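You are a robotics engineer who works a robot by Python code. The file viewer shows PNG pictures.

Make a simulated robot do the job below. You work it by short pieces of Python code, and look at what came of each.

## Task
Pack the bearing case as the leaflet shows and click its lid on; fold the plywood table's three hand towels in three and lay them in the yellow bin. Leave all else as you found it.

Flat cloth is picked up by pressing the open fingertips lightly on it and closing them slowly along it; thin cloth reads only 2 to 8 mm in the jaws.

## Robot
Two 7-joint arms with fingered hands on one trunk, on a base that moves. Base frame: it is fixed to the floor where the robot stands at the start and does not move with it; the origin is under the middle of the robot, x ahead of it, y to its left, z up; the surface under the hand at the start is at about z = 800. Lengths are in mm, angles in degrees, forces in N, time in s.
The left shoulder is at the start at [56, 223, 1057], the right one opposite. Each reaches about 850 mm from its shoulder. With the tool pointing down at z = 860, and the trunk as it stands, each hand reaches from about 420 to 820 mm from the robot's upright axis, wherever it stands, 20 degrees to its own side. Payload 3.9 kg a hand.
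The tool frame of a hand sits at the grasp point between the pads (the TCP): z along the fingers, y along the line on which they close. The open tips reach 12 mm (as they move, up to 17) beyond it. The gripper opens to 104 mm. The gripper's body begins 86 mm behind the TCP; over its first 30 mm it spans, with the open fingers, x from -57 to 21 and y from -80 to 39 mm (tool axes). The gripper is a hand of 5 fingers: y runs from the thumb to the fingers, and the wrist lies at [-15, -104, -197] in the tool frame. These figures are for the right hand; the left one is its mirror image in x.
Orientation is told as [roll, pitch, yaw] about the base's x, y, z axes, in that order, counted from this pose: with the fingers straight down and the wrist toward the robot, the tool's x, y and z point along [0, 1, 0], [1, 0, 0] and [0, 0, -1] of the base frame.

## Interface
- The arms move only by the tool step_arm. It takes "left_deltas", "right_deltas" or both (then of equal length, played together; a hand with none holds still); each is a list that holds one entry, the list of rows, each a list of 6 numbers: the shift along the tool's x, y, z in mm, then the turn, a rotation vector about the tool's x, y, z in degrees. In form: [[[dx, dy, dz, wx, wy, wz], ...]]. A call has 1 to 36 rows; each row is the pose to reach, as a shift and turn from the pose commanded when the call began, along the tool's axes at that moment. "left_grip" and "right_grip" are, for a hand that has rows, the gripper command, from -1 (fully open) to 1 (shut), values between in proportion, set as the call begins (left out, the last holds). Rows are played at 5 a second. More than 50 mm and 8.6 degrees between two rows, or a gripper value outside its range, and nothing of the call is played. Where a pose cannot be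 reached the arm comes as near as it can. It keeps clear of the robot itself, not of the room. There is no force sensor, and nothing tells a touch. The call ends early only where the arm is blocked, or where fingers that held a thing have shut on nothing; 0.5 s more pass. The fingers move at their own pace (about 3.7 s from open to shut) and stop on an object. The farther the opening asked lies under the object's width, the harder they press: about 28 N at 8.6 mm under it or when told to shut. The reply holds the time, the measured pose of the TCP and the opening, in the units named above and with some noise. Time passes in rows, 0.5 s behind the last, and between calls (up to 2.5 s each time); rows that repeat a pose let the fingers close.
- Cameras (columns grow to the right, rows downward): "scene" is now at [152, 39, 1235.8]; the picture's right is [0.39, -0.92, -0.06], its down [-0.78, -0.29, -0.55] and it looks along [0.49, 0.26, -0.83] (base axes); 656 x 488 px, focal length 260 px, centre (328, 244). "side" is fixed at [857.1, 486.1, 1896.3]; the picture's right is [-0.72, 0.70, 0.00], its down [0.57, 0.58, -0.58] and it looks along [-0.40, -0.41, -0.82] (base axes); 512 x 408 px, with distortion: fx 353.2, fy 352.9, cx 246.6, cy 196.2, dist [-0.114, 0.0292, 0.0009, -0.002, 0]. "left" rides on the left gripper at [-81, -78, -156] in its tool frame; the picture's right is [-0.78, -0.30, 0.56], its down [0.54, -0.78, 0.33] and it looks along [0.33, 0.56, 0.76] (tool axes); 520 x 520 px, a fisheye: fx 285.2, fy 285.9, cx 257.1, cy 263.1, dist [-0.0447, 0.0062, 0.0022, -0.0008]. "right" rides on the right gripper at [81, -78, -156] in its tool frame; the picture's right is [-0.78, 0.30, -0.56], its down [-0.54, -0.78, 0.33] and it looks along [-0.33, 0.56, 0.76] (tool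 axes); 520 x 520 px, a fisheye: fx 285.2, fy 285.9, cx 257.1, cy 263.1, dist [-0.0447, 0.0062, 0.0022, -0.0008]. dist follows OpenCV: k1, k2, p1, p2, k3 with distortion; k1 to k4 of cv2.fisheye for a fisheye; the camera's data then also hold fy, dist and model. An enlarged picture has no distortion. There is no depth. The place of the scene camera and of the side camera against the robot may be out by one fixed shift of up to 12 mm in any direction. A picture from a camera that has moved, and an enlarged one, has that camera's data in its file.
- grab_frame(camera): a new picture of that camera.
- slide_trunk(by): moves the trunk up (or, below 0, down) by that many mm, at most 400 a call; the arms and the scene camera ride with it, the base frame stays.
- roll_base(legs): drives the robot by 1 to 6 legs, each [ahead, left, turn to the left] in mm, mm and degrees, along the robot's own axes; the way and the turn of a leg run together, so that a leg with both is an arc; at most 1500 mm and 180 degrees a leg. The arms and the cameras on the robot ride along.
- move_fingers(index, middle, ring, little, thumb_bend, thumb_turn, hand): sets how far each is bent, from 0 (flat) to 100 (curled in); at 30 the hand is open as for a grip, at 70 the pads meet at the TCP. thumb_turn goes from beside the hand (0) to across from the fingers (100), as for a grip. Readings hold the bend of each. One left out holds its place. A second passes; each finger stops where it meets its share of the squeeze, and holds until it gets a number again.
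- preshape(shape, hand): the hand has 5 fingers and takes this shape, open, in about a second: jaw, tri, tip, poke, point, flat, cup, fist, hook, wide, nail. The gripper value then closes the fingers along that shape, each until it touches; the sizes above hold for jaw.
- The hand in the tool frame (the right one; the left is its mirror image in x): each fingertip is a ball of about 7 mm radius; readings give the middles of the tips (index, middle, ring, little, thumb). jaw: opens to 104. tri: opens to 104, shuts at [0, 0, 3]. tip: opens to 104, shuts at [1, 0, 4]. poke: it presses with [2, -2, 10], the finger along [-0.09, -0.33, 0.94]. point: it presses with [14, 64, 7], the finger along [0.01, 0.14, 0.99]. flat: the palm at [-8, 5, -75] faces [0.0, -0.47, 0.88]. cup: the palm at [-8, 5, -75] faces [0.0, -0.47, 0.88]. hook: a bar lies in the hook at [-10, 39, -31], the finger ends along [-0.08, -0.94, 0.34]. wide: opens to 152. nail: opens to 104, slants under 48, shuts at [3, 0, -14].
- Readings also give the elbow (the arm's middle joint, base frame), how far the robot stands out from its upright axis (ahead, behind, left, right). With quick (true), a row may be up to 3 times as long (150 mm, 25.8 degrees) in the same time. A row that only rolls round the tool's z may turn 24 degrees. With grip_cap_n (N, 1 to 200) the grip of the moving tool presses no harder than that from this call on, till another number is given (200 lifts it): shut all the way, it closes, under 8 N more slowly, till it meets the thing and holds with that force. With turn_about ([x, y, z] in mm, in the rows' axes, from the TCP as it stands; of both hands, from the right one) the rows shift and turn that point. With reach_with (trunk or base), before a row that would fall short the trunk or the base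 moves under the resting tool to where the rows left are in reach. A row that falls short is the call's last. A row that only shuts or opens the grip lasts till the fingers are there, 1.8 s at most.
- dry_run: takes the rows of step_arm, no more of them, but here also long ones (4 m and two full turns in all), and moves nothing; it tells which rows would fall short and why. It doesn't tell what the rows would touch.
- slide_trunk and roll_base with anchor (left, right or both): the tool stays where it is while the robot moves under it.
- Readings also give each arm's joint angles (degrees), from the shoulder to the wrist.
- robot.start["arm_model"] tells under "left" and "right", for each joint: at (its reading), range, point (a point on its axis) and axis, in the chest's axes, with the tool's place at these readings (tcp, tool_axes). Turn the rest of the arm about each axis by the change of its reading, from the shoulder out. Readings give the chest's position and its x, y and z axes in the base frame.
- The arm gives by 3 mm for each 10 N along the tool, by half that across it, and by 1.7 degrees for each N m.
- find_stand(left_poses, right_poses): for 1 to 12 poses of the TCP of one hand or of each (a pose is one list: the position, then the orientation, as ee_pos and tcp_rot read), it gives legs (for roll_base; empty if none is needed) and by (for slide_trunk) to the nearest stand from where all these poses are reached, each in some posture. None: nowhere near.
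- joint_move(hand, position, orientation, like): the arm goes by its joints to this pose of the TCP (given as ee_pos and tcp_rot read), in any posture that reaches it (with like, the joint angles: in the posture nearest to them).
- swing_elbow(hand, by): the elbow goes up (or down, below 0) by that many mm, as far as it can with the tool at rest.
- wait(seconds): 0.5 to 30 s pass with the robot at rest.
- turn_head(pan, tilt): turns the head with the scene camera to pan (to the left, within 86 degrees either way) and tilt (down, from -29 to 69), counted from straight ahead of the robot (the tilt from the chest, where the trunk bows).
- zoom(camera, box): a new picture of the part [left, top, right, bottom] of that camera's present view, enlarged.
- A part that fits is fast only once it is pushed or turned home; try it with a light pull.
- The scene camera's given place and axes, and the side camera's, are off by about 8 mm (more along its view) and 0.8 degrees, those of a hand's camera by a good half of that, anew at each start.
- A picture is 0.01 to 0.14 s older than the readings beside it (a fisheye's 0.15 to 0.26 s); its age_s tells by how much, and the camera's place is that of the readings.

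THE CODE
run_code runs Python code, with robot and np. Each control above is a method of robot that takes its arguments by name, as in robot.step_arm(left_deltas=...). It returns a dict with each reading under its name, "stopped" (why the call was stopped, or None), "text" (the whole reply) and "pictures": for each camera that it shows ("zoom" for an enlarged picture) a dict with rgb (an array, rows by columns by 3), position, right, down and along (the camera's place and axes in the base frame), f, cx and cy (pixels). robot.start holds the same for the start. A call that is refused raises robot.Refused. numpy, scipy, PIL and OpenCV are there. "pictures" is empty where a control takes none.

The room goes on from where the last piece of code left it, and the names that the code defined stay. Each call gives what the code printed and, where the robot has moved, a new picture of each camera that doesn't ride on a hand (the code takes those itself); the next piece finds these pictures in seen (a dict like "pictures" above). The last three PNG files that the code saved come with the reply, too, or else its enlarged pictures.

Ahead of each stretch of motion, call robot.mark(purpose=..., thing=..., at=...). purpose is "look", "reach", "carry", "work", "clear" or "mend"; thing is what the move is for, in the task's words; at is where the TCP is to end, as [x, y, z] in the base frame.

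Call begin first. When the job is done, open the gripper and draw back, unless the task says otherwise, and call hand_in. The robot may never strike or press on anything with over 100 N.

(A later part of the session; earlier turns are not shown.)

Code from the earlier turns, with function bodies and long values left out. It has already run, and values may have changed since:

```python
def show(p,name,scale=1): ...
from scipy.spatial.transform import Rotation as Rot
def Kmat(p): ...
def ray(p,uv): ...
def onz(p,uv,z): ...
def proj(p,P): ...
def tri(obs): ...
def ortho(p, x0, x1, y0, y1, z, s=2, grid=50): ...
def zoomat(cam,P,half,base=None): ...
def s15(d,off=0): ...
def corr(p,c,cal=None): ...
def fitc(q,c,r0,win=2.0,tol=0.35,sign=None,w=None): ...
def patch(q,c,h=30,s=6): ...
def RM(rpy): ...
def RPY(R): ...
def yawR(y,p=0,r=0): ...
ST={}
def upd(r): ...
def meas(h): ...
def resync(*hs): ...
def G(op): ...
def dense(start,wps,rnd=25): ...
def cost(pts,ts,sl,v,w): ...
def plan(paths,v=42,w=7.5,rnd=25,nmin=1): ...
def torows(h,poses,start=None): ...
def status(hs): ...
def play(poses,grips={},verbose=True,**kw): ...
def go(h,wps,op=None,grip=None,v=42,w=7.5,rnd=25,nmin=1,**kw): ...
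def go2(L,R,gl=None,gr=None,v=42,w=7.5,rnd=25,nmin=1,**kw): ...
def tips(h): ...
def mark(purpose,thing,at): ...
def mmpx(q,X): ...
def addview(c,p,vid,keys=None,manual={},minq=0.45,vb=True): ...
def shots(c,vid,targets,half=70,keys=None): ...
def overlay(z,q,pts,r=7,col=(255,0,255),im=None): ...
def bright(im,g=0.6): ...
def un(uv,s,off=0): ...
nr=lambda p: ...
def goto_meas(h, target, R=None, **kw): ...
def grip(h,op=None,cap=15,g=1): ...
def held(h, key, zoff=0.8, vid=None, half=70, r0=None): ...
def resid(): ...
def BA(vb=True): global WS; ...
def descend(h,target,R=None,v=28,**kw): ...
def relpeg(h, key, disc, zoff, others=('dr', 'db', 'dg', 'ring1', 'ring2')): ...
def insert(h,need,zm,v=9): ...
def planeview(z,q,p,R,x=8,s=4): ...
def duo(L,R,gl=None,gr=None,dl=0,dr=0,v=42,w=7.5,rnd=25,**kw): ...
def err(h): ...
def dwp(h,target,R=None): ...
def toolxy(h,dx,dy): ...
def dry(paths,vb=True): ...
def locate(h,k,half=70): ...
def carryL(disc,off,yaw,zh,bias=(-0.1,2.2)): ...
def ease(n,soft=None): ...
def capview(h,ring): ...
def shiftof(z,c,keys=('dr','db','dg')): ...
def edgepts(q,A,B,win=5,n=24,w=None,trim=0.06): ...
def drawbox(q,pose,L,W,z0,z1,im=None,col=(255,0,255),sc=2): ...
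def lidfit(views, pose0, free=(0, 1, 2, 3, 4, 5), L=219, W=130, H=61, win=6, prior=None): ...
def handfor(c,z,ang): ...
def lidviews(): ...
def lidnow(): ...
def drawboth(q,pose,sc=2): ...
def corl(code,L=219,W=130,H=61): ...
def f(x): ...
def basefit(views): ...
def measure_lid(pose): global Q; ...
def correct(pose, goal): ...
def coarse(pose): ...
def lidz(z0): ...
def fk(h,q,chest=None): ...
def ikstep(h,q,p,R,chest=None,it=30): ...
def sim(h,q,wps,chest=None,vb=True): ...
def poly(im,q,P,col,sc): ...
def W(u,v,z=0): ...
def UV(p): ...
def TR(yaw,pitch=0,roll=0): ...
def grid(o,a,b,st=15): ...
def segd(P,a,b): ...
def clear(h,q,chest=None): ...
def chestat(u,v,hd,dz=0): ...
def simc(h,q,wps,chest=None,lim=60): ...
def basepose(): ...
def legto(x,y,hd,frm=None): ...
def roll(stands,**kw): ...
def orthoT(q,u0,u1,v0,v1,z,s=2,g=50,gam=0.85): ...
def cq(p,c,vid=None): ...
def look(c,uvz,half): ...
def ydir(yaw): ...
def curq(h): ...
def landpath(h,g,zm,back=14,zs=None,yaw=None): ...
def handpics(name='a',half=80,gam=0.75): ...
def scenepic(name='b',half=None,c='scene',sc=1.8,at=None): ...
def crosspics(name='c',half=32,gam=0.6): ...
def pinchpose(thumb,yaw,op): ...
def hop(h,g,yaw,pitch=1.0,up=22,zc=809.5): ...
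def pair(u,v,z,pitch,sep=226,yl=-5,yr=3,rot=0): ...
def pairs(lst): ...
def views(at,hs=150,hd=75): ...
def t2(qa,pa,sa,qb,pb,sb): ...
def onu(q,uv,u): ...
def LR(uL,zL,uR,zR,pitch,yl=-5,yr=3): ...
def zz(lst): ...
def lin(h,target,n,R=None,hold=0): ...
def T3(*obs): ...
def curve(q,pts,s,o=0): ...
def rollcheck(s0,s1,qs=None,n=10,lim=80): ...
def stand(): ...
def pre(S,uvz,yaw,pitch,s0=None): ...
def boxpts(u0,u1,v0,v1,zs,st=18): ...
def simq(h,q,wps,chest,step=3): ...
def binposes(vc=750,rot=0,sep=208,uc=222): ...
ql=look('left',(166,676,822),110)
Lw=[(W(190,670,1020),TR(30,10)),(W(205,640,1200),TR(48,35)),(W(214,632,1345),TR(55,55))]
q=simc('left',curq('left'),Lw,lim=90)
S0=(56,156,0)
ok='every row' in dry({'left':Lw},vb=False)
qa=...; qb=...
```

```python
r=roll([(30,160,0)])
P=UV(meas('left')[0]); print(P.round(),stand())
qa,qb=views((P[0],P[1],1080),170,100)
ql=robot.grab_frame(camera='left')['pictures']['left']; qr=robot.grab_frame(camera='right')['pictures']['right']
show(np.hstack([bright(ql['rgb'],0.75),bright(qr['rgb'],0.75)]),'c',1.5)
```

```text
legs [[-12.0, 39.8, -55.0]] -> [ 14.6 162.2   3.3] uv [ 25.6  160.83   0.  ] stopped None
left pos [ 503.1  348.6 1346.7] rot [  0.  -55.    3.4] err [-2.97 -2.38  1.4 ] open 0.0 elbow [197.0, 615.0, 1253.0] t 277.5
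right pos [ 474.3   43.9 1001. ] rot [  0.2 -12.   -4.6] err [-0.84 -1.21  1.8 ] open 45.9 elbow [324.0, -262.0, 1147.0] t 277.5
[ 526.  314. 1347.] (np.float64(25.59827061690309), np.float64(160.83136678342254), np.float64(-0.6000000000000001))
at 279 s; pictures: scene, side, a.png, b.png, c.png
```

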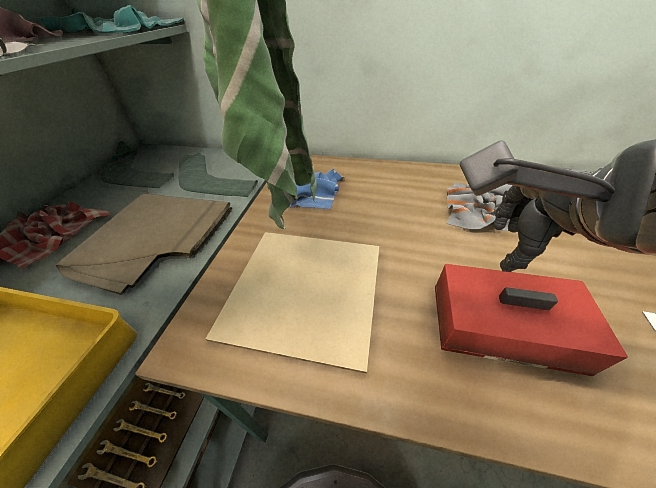

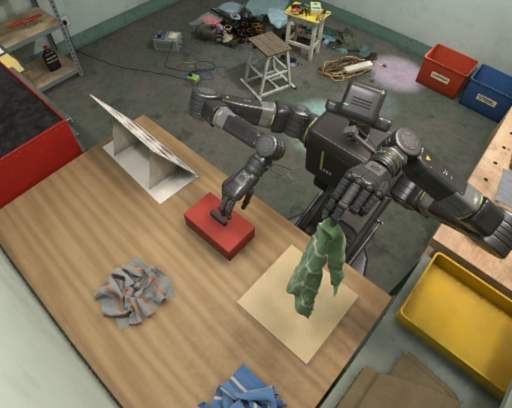

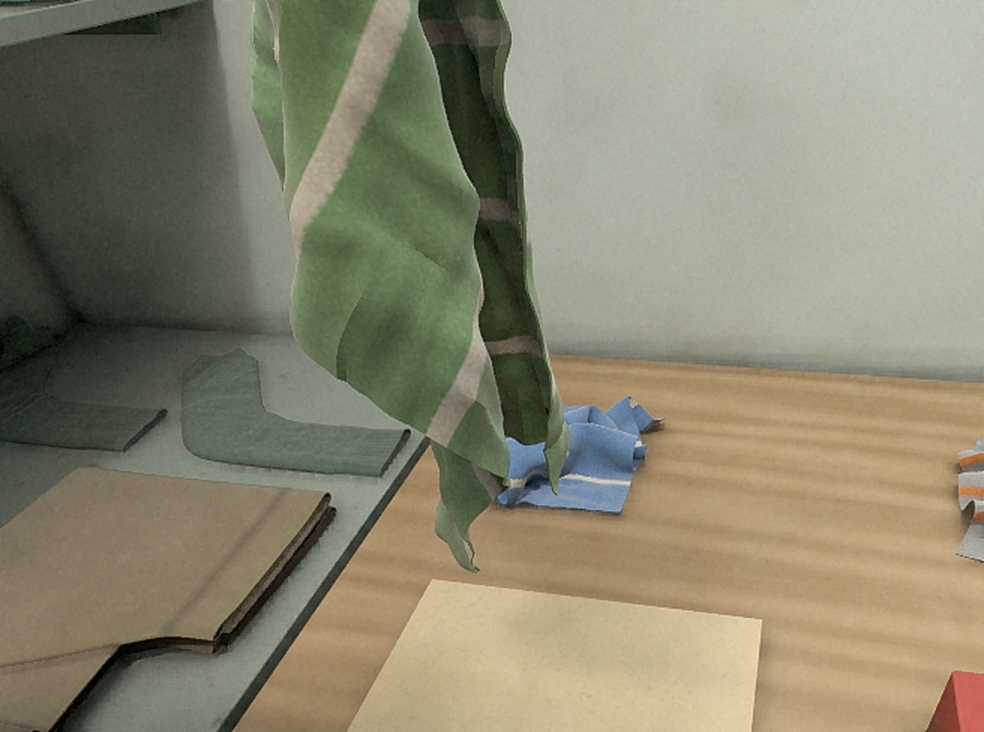

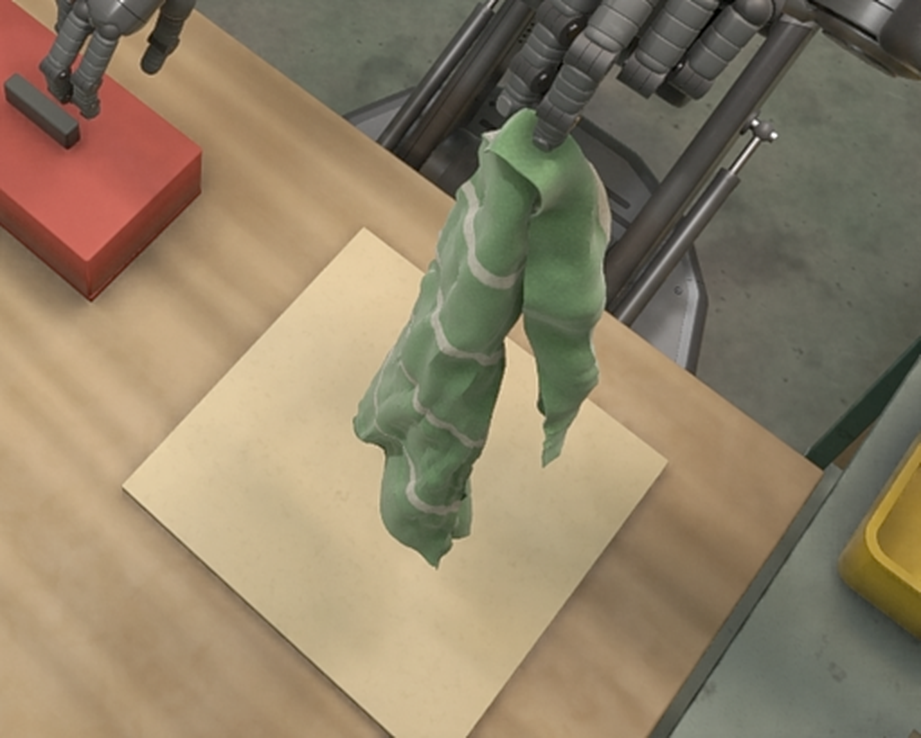

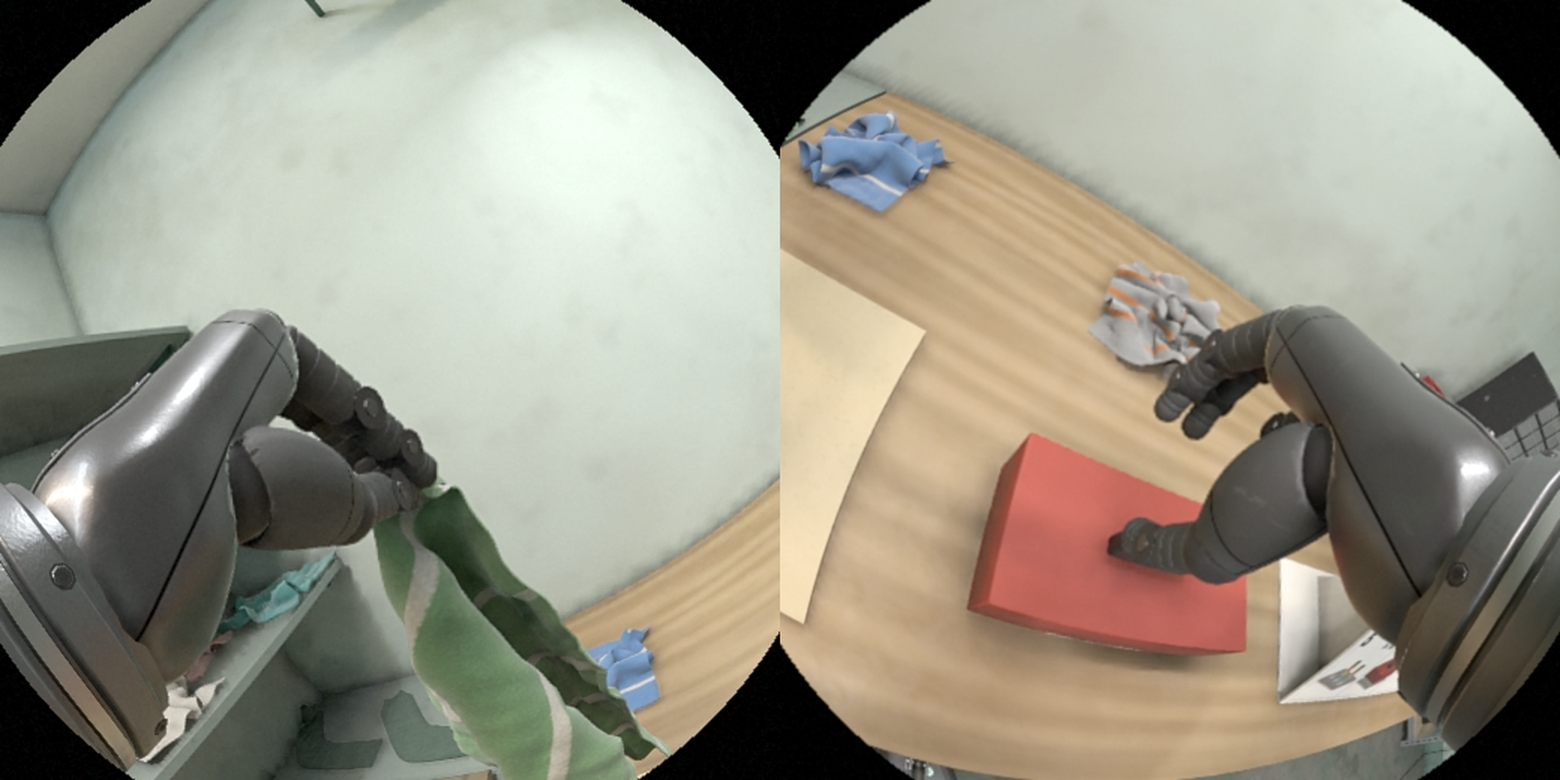

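```python
qs=look('scene',(545,365,1130),70); qd=look('side',(545,365,1130),45)
show(bright(qs['rgb'],0.7),'a',1.4); show(bright(qd['rgb'],0.8),'b',1.8)
T3((qa,(283,190),1.5,0),(qb,(545,465),1.8,0))
T3((qa,(556,492),1.5,0),(qb,(357,430),1.8,0))
T3((qa,(478,572),1.5,0),(qb,(437,569),1.8,0))
```

```text
[ 553.6  400.8 1134.7] [9.6, 9.6]
[551.3 289.9 978.5] [3.0, 3.0]
[561.7 364.2 894.3] [4.8, 4.8]
at 282 s; pictures: a.png, b.png
```

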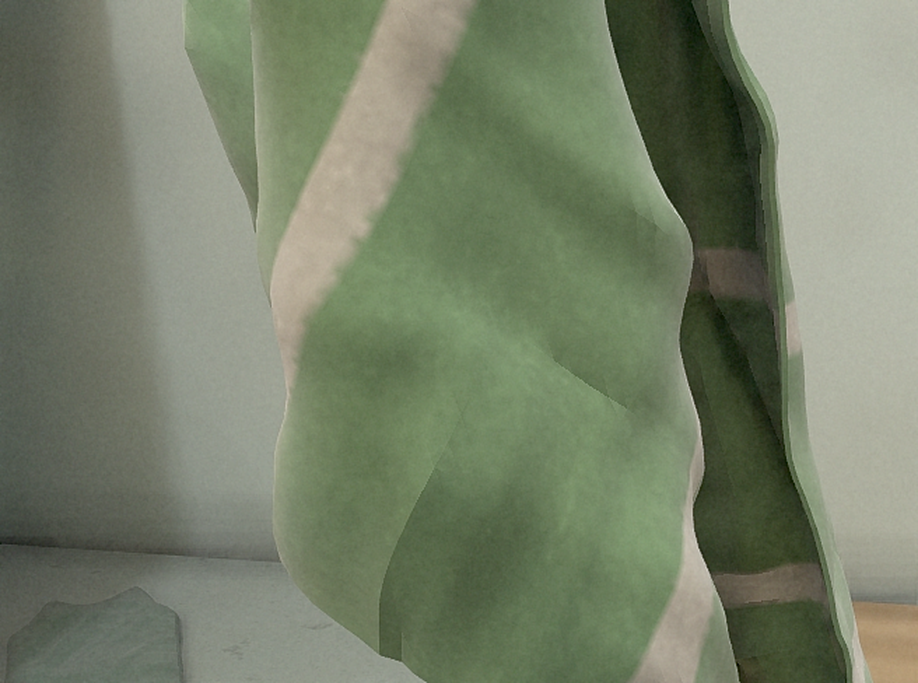

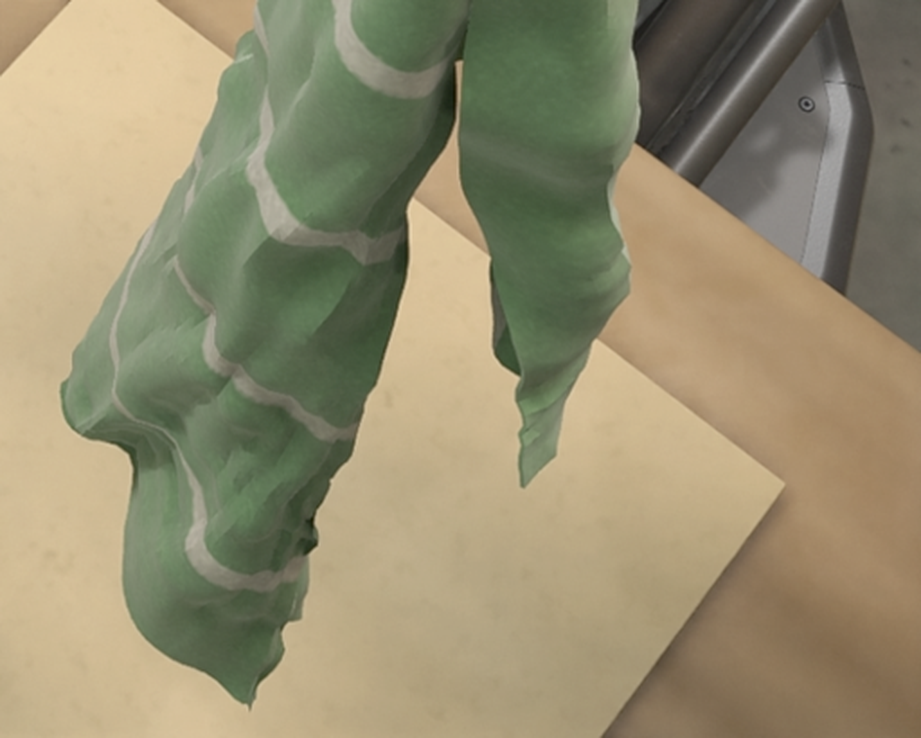

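```python
Lw=[(W(575,290,1290),TR(82,18))]
Rtilt=lambda roll,pitch=0,yaw=0: Rot.from_rotvec(np.radians(roll)*np.r_[W(1,0,0)[:2],0]).as_matrix()@TR(yaw,pitch)
print((Rtilt(55)[:,2]).round(2))
Rw=[(W(505,150,1060),Rtilt(50,15))]
simc('left',curq('left'),Lw,lim=90); simc('right',curq('right'),Rw+[(W(505,305,1050),Rtilt(60,15))],lim=90)
t=dry({'left':Lw,'right':Rw})
```

```text
[-0.06  0.82 -0.57]
l [ 575.  290. 1290.] err 21/21 7 elb [ 269.  307. 1319.] q [ 158  -11 -144   41  110 -114   90] {}
r [ 505.  150. 1060.] err 0/0 0 elb [ 328. -279. 1086.] q [ 105   44  -74  131 -131   67  -59] {'leaflet': (84, 'elbow')}
r [ 505.  305. 1050.] err 0/0 0 elb [ 403. -138. 1064.] q [ 100   16  -78  120 -151   74  -41] {'leaflet': (66, 'elbow')}
left hand would fall short: row 1 (row 1: joint 3, 6 at its end (1 is at the shoulder); short by 7.0 mm and 9.0 degrees; the last pose is in reach with the trunk moved by 200.0 mm; with reach_with the robot looks for a place from which the rows are in reach)
at 283 s; pictures: scene, side
```

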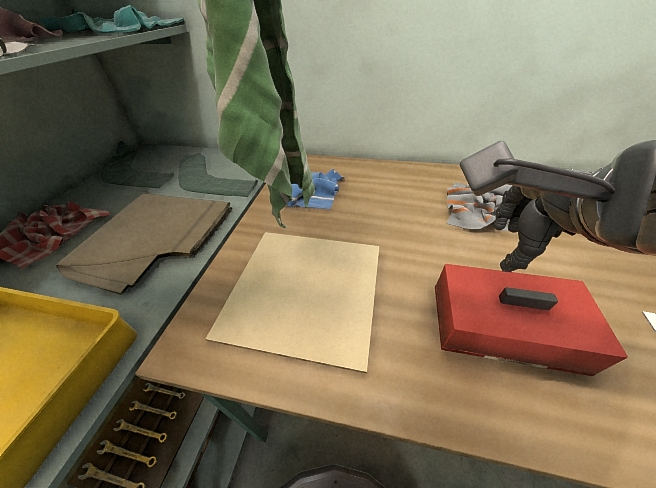

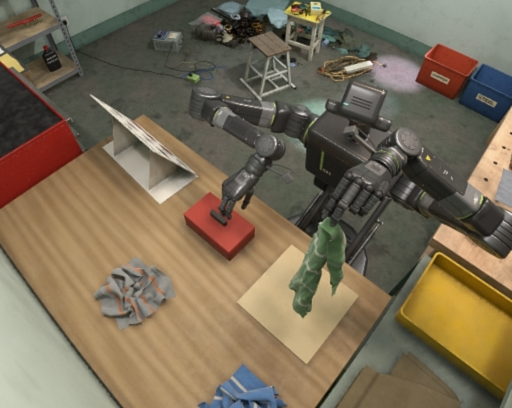

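```python
for yaw,pit,uv in [(-110,45,(540,320)),(-130,35,(520,330)),(-145,25,(500,330)),(-130,20,(520,330))]:
    Lw=[(W(530,320,1310),TR(-55,50)),(W(*uv,1285),TR(yaw,pit))]
    simc('left',curq('left'),Lw,lim=90); print(yaw,'every row' in dry({'left':Lw},vb=False))
```

```text
l [ 530.  320. 1310.] err 0/0 0 elb [ 252.  653. 1148.] q [127  59 -69  93 124 -46  -9] {'shelf': (49, 'elbow')}
l [ 540.  320. 1285.] err 0/0 0 elb [ 370.  482. 1194.] q [ 124   21  -64   20  160 -114  -57] {'shelf': (60, 'elbow')}
-110 True
l [ 530.  320. 1310.] err 0/0 0 elb [ 252.  653. 1148.] q [127  59 -69  93 124 -46  -9] {'shelf': (49, 'elbow')}
l [ 520.  330. 1285.] err 53/53 11 elb [ 376.  516. 1146.] q [ 114   27  -47   48  152 -110  -50] {'shelf': (63, 'elbow')}
-130 False
l [ 530.  320. 1310.] err 0/0 0 elb [ 252.  653. 1148.] q [127  59 -69  93 124 -46  -9] {'shelf': (49, 'elbow')}
l [ 500.  330. 1285.] err 83/83 18 elb [ 378.  513. 1144.] q [ 114   26  -46   58  150 -111  -53] {'shelf': (65, 'elbow')}
-145 False
l [ 530.  320. 1310.] err 0/0 0 elb [ 252.  653. 1148.] q [127  59 -69  93 124 -46  -9] {'shelf': (49, 'elbow')}
l [ 520.  330. 1285.] err 63/63 14 elb [ 361.  522. 1176.] q [ 121   29  -57   52  146 -110  -56] {'shelf': (64, 'elbow')}
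-130 False
at 283 s; pictures: scene, side
```

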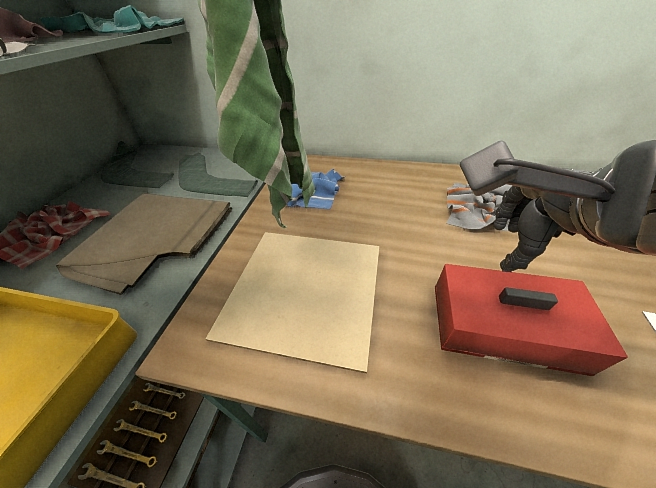

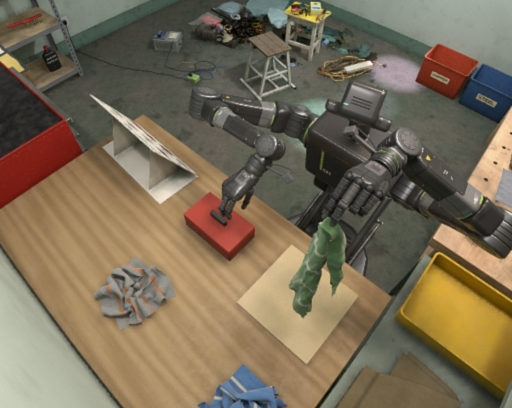

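```python
for yaw,pit,uv in [(-115,55,(480,290)),(-125,60,(450,300)),(-120,55,(450,280)),(-130,70,(450,300))]:
    Lw=[(W(515,310,1315),TR(-55,55)),(W(*uv,1285),TR(yaw,pit))]
    simc('left',curq('left'),Lw,lim=90); print(yaw,'every row' in dry({'left':Lw},vb=False))
```

```text
l [ 515.  310. 1315.] err 0/0 0 elb [ 242.  661. 1140.] q [126  62 -69  99 123 -39  -6] {'shelf': (43, 'elbow')}
l [ 480.  290. 1285.] err 0/0 0 elb [ 370.  544. 1110.] q [107  33 -47  58 162 -92 -46] {'shelf': (51, 'elbow')}
-115 True
l [ 515.  310. 1315.] err 0/0 0 elb [ 242.  661. 1140.] q [126  62 -69  99 123 -39  -6] {'shelf': (43, 'elbow')}
l [ 450.  300. 1285.] err 0/0 0 elb [ 383.  527. 1078.] q [100  29 -35  61 163 -96 -41] {'shelf': (51, 'elbow')}
-125 True
l [ 515.  310. 1315.] err 0/0 0 elb [ 242.  661. 1140.] q [126  62 -69  99 123 -39  -6] {'shelf': (43, 'elbow')}
l [ 450.  280. 1285.] err 0/0 0 elb [ 373.  542. 1099.] q [105  32 -43  64 163 -91 -44] {'shelf': (51, 'elbow')}
-120 True
l [ 515.  310. 1315.] err 0/0 0 elb [ 242.  661. 1140.] q [126  62 -69  99 123 -39  -6] {'shelf': (43, 'elbow')}
l [ 450.  300. 1285.] err 0/0 0 elb [ 396.  498. 1037.] q [ 92  23 -23  64 161 -93 -37] {'shelf': (51, 'elbow')}
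-130 True
at 283 s; pictures: scene, side
```

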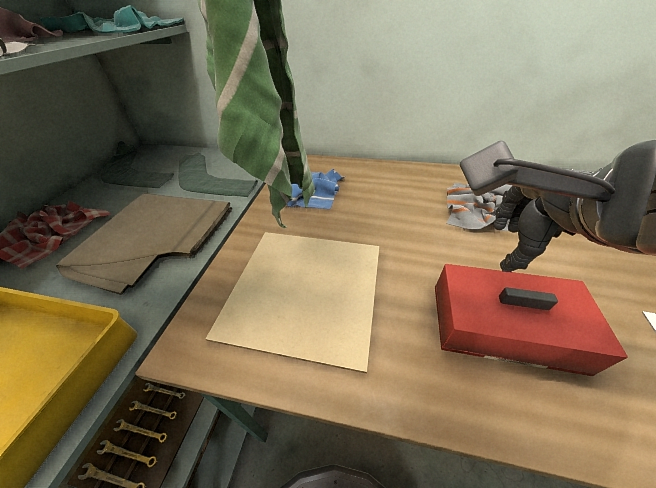

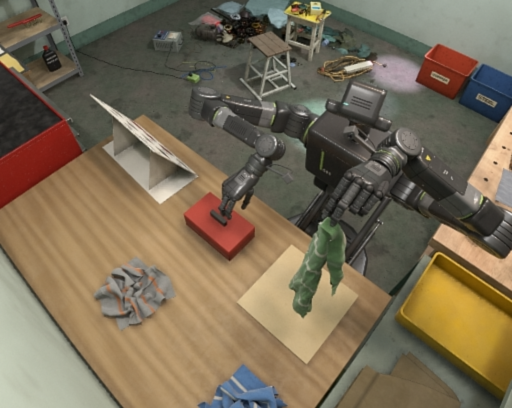

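```python
Lw=[(W(515,312,1325),TR(-55,56)),(W(474,310,1292),TR(-118,58)),(W(470,310,1256),TR(-122,58))]
Rw=[(W(525,135,1035),Rtilt(55,10))]
simc('left',curq('left'),Lw,lim=60); simc('right',curq('right'),Rw,lim=70)
ok='every row' in dry({'left':Lw,'right':Rw},vb=False); print(ok)
if ok:
    r=duo(Lw,Rw,gr=G(50),dr=6,v=36,w=7.5)
    qa,qb=views((500,280,1040),110,60)
    qr=look('right',(520,260,1030),200); show(bright(qr['rgb'],0.7),'c',1.6)
```

```text
l [ 515.  312. 1325.] err 0/0 0 elb [ 244.  660. 1142.] q [126  61 -68  98 123 -39  -6] {'shelf': (44, 'elbow')}
l [ 474.  310. 1292.] err 0/0 0 elb [ 374.  540. 1102.] q [105  31 -41  56 162 -96 -44] {'shelf': (52, 'elbow')}
l [ 470.  310. 1256.] err 0/0 0 elb [ 376.  541. 1075.] q [100  32 -39  60 163 -98 -46] {}
r [ 525.  135. 1035.] err 0/0 0 elb [ 308. -302. 1057.] q [  98   50  -74  128 -130   53  -64] {}
True
left pos [ 445.5  338.5 1257.4] rot [   0.2  -58.3 -118.1] err [-2.33 -2.75  1.4 ] open 0.0 elbow [354.0, 538.0, 1052.0] t 287.0
right pos [ 513.6  168.5 1036.9] rot [55.5 -6.  -4.5] err [-1.  -1.9  1.9] open 48.8 elbow [323.0, -282.0, 1058.0] t 287.0
at 288 s; pictures: scene, side, a.png, b.png, c.png
```

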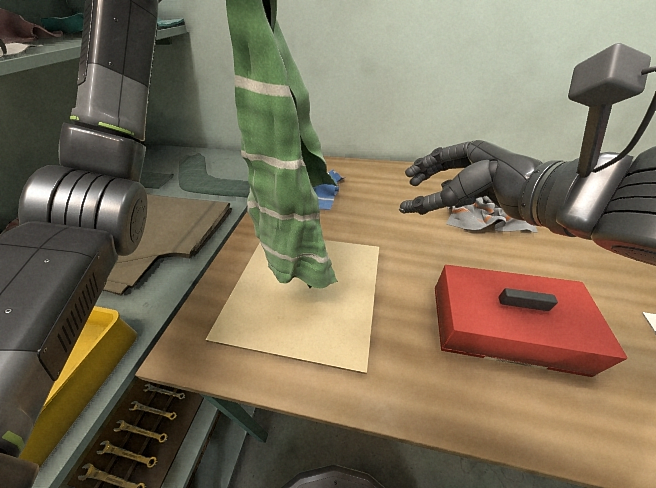

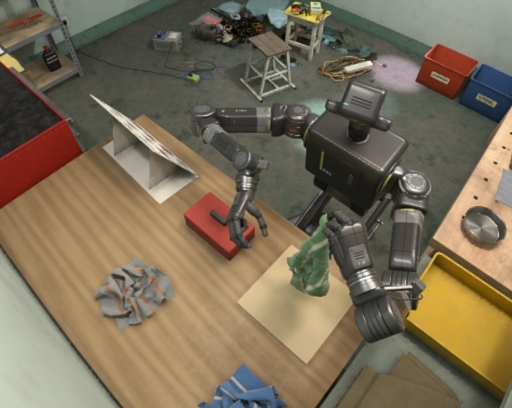

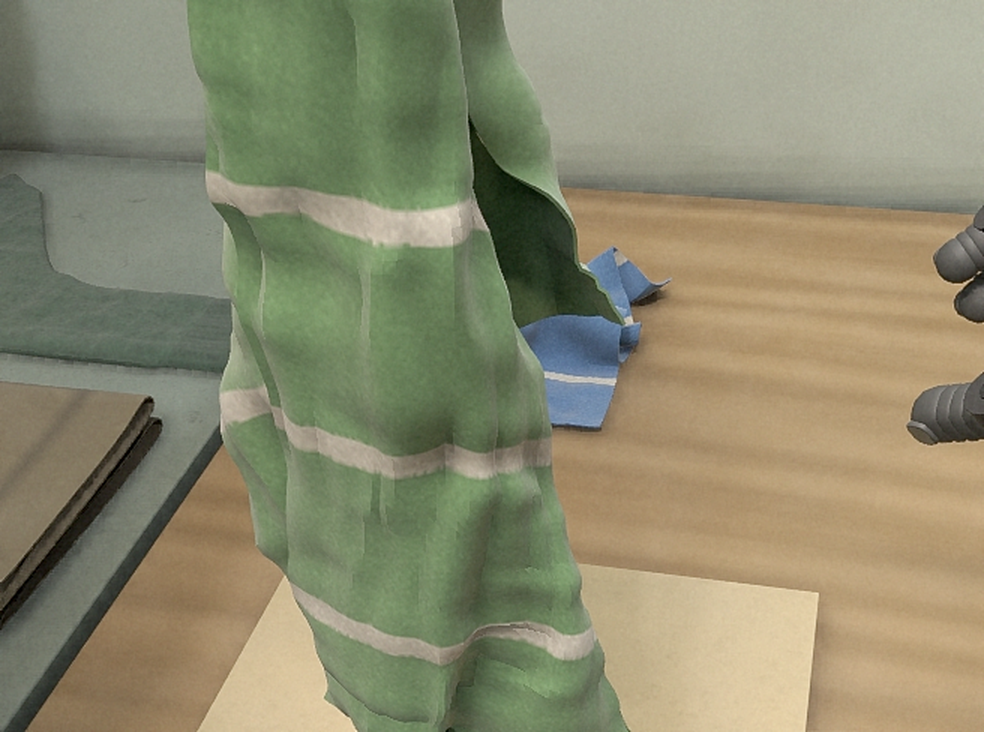

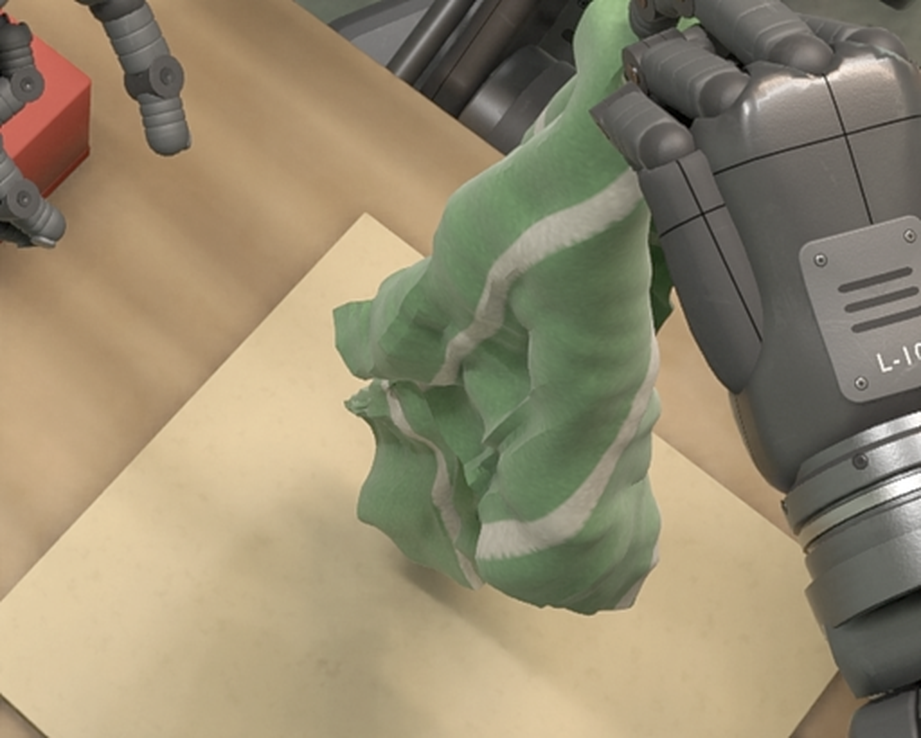

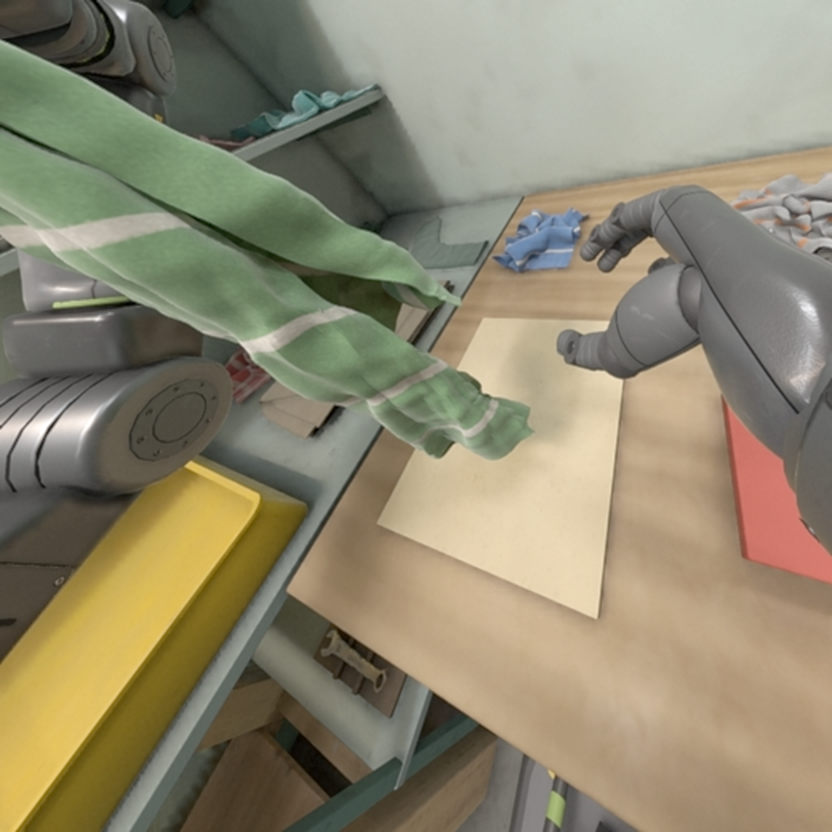

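```python
P=(520,270,1040)
qa=look('scene',P,50); qb=look('side',P,35); qr=look('right',P,70)
show(bright(qa['rgb'],0.7),'a',1.3); show(bright(qb['rgb'],0.8),'b',1.6); show(bright(qr['rgb'],0.7),'c',1.5)
```

```text
at 290 s; pictures: a.png, b.png, c.png
```

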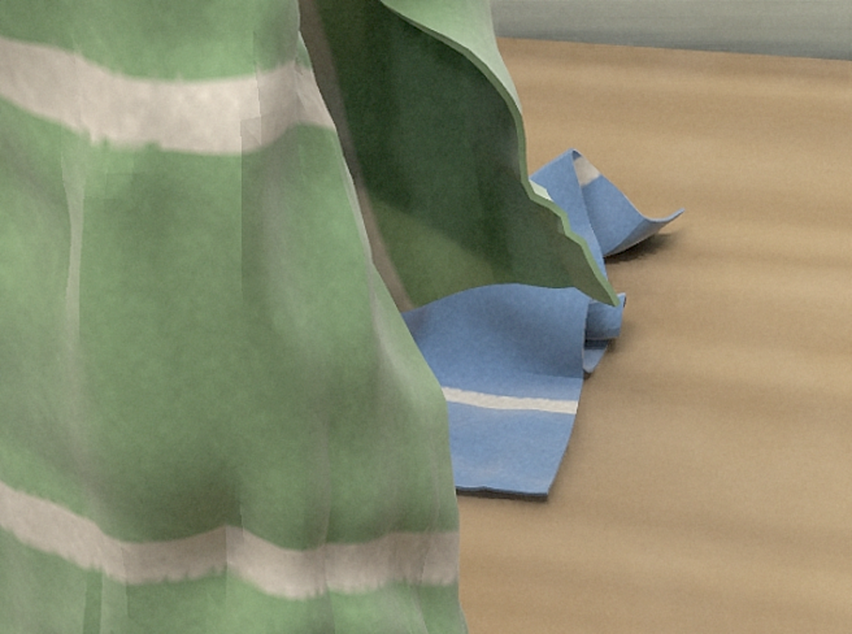

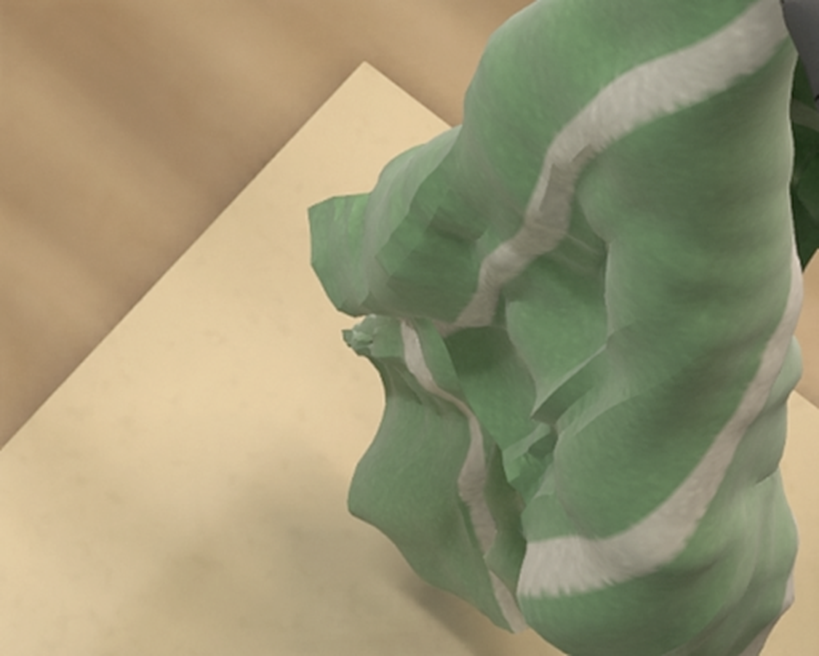

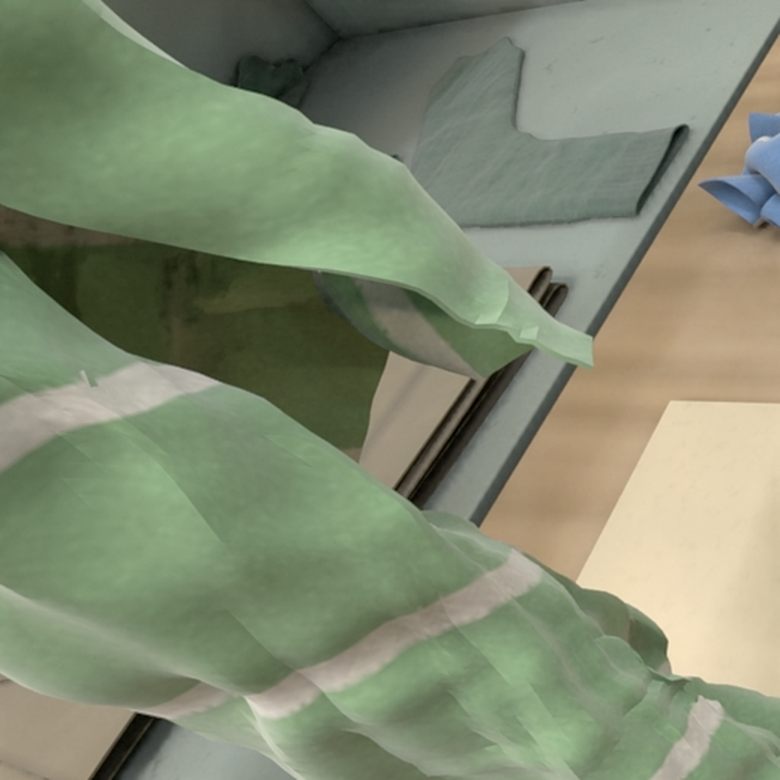

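```python
T3((qa,(616,306),1.3,0),(qb,(309,208),1.6,0),(qr,(592,366),1.5,0))
T3((qa,(616,306),1.3,0),(qr,(592,366),1.5,0))
T3((qa,(530,195),1.3,0),(qr,(476,325),1.5,0))
T3((qa,(410,310),1.3,0),(qr,(480,378),1.5,0),(qb,(455,328),1.6,0))
T3((qa,(575,288),1.3,0),(qb,(312,262),1.6,0))
T3((qa,(495,284),1.3,0),(qb,(348,314),1.6,0))
T3((qa,(330,120),1.3,0),(qr,(215,384),1.5,0))
```

```text
[ 508.7  232.7 1040.4] [0.3, 0.9, 0.9]
[ 509.7  232.8 1039.7] [0.3, 0.3]
[ 506.2  245.6 1060.4] [0.6, 0.6]
[ 508.9  271.5 1034.8] [3.9, 1.4, 5.0]
[ 517.2  241.4 1037.8] [0.3, 0.3]
[ 520.7  255.6 1035.2] [0.1, 0.1]
[ 479.   267.6 1083.8] [2.5, 2.5]
at 290 s; pictures: none, as the robot has not moved
```

```python
Rr=Rtilt(62,3)
Rw=[(W(517,215,1068),Rr),(W(515,256,1050),Rr)]
simc('right',curq('right'),Rw,lim=70)
r=go('right',Rw,op=36,v=28,rnd=20)
qr=look('right',(514,256,1050),60); qa=look('scene',(514,256,1050),50)
show(np.hstack([bright(qr['rgb'],0.7)[:488],bright(qa['rgb'],0.7)]),'a',1.3)
```

```text
r [ 517.  215. 1068.] err 0/0 0 elb [ 355. -249. 1062.] q [  99   37  -72  121 -127   52  -60] {'leaflet': (58, 'elbow')}
r [ 515.  256. 1050.] err 0/0 0 elb [ 376. -213. 1051.] q [  97   30  -74  119 -135   55  -55] {'leaflet': (55, 'elbow')}
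right pos [ 494.5  288.7 1052.4] rot [62.3 -1.7  1.3] err [-1.9  -1.74  2.4 ] open 34.8 elbow [386.0, -190.0, 1054.0] t 292.2
at 293 s; pictures: scene, side, a.png
```

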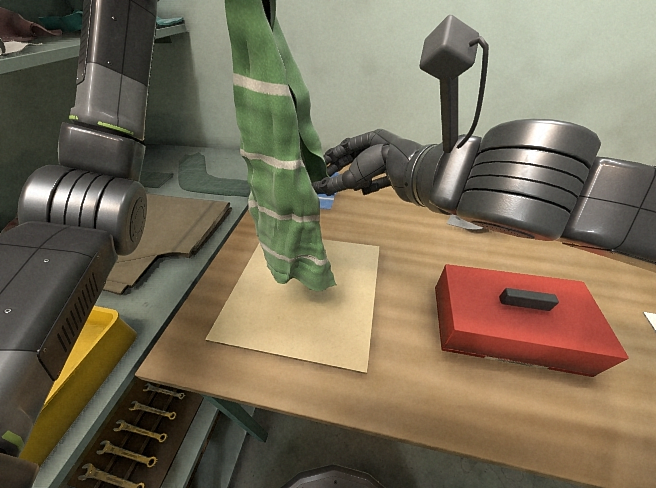

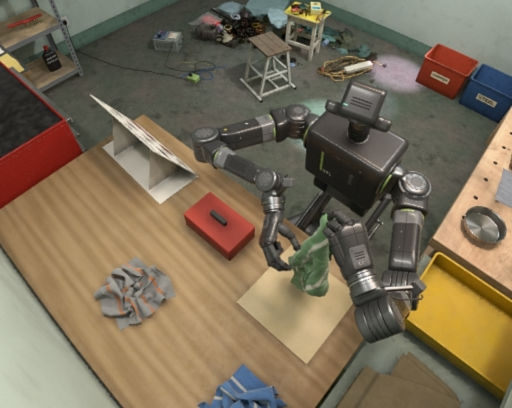

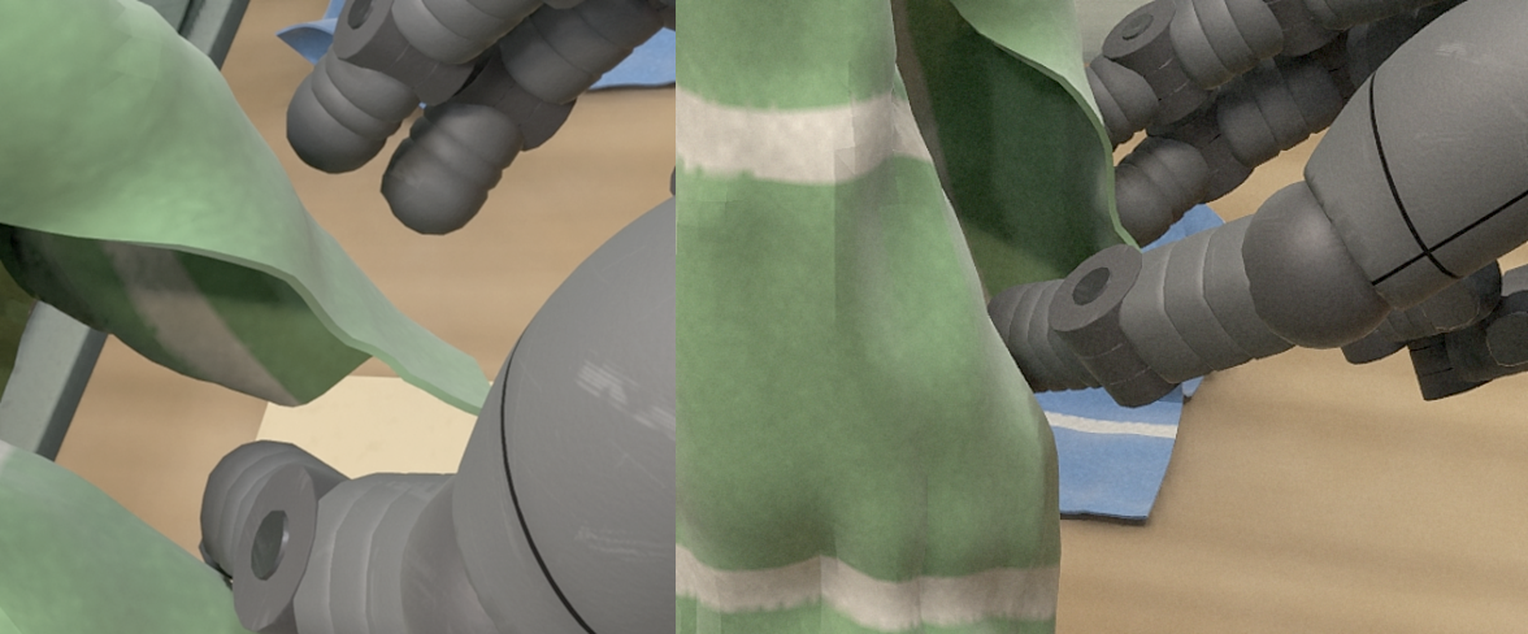

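```python
r=grip('right',cap=20)
Lw=[(W(570,372,1235),TR(-68,48)),(W(735,406,1205),TR(-22,34))]
Rw=[(W(590,205,1140),Rtilt(30,18)),(W(735,194,1205),TR(2,34))]
simc('left',curq('left'),Lw,lim=60); simc('right',curq('right'),Rw,lim=60)
pl=plan({'left':Lw,'right':Rw},36,7.5,40); print('dist',np.round([np.linalg.norm(a[0]-b[0]) for a,b in zip(pl['left'],pl['right'])]))
ok='every row' in dry({'left':Lw,'right':Rw},vb=False); print(ok)
if ok:
    r=play(pl)
    qa,qb=views((735,300,1020),170,95)
```

```text
right pos [ 494.6  288.6 1052.4] rot [62.3 -1.7  1.3] err [-1.8  -1.84  2.4 ] open 0.0 elbow [386.0, -190.0, 1054.0] t 295.9
[[9.5, 0.2, 3.1], [-8.5, 2.1, 4.4], [-25.1, -7.5, -60.7], [-35.8, -7.5, -67.0], [-1.5, -6.8, 4.6]]
l [ 570.  372. 1235.] err 0/0 0 elb [ 321.  617. 1050.] q [ 93  48 -28  79 120 -72 -28] {}
l [ 735.  406. 1205.] err 0/0 0 elb [ 348.  579. 1109.] q [108  40 -53  68  74 -62   4] {}
r [ 590.  205. 1140.] err 0/0 0 elb [ 369. -170. 1181.] q [ 122   22  -79   99 -118   75  -82] {}
r [ 735.  194. 1205.] err 0/0 0 elb [ 371.  -62. 1216.] q [ 129    3  -90   58 -125   66 -119] {}
dist [212. 202. 195. 189. 187. 187. 188. 190. 192. 193. 195. 199. 204. 209. 212. 212. 212.]
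True
left pos [ 703.4  451.7 1207.3] rot [ -0.1 -34.3 -18.2] err [-2.28 -3.35  2.3 ] open 0.0 elbow [306.0, 602.0, 1110.0] t 300.0
right pos [ 717.8  244.1 1208.7] rot [  0.  -34.4   5.9] err [-2.3   0.56  3.7 ] open 0.0 elbow [371.0, -40.0, 1218.0] t 300.0
at 300 s; pictures: scene, side, a.png, b.png
```

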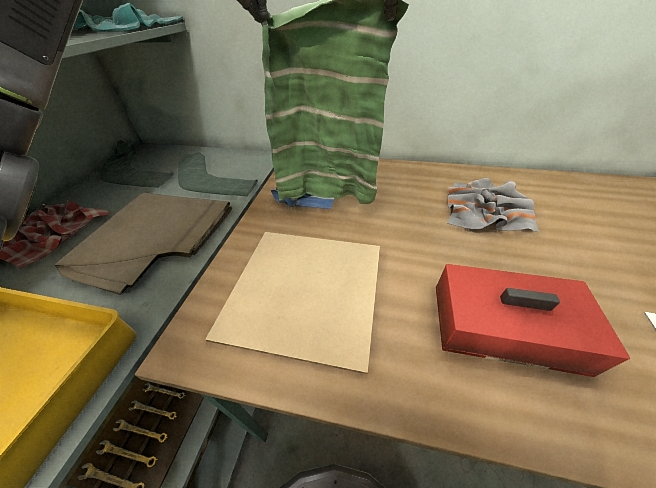

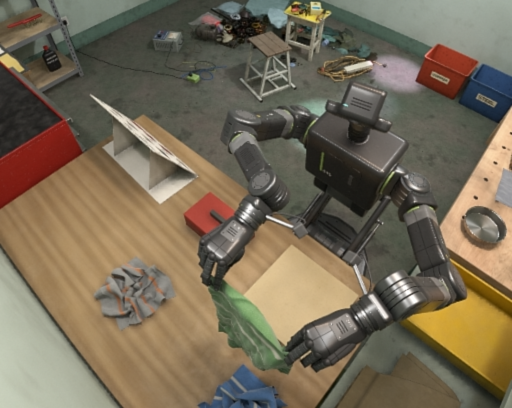

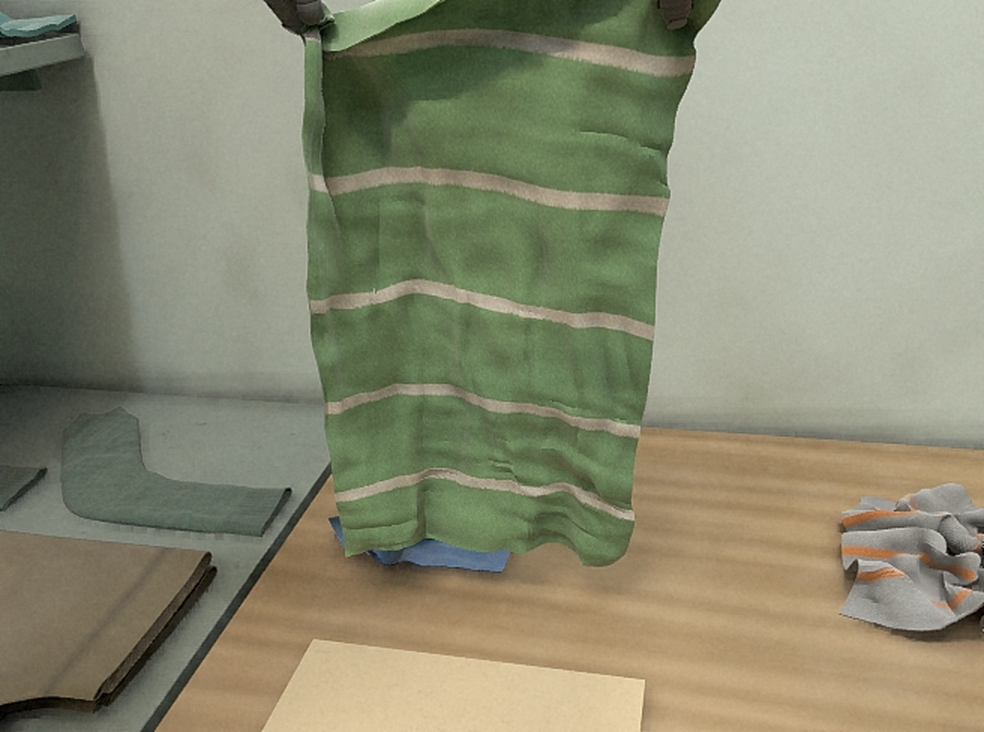

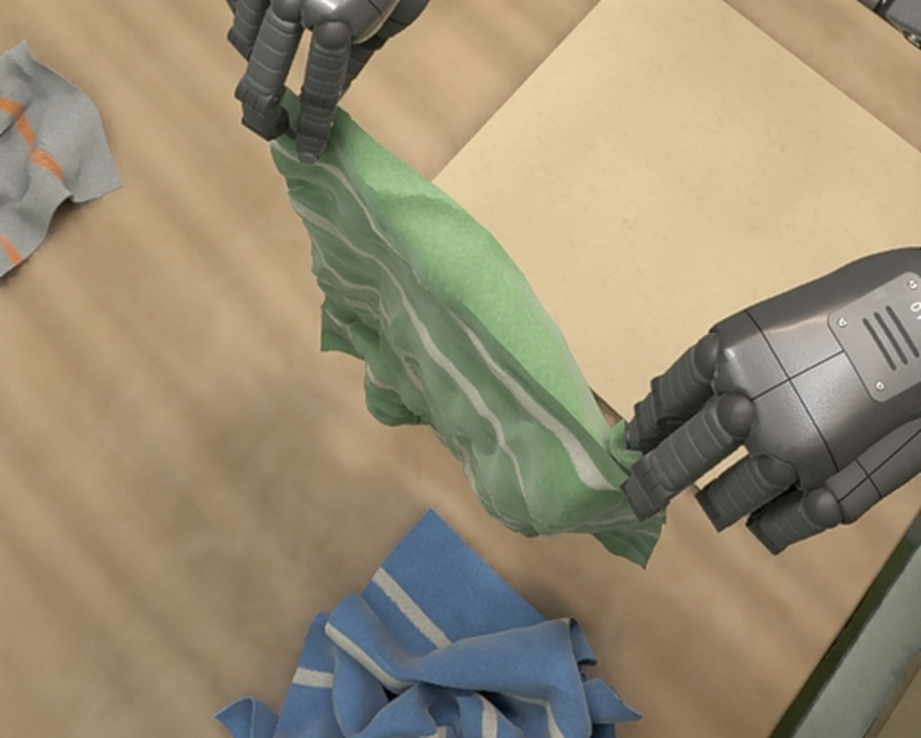

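```python
vL,vR=408,193
L,R=zz([(728,1172,728,1172,31,-20,2),(690,1135,690,1135,27,-18,2),(432,868,432,868,6,-10,3),(424,842,424,842,2,-10,3)])
simc('left',curq('left'),L,lim=60); simc('right',curq('right'),R,lim=60)
ok='every row' in dry({'left':L,'right':R},vb=False); print(ok)
if ok:
    mark('mend','green hand towel',W(424,300,842))
    r=go2(L,R,v=34,rnd=20)
    qa,qb=views((590,300,820),130,85)
    show(orthoT(qb,400,780,120,480,810,2.2,20),'c',1)
```

```text
l [ 728.  408. 1172.] err 0/0 0 elb [ 343.  591. 1095.] q [106  42 -54  74  71 -63   9] {}
l [ 690.  408. 1135.] err 0/0 0 elb [ 322.  616. 1080.] q [103  48 -55  86  69 -66  18] {}
l [432. 408. 868.] err 7/7 1 elb [ 162.  705. 1044.] q [ 85  81 -75 143  55 -67  58] {}
l [424. 408. 842.] err 7/3 0 elb [ 175.  696. 1117.] q [ 146   74 -146  143   51  -55   70] {'shelf': (17, 'elbow')}
r [ 728.  193. 1172.] err 0/0 0 elb [ 377.  -73. 1206.] q [ 127    5  -90   63 -125   68 -117] {}
r [ 690.  193. 1135.] err 0/0 0 elb [ 378.  -95. 1201.] q [ 126    9  -90   75 -124   73 -111] {}
r [432. 193. 868.] err 0/0 0 elb [ 405. -109. 1114.] q [ 110   11  -99  126 -125   94  -67] {}
r [424. 193. 842.] err 0/0 0 elb [ 408. -109. 1097.] q [ 108   11 -101  125 -125   93  -68] {}
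False
at 302 s; pictures: scene, side
```

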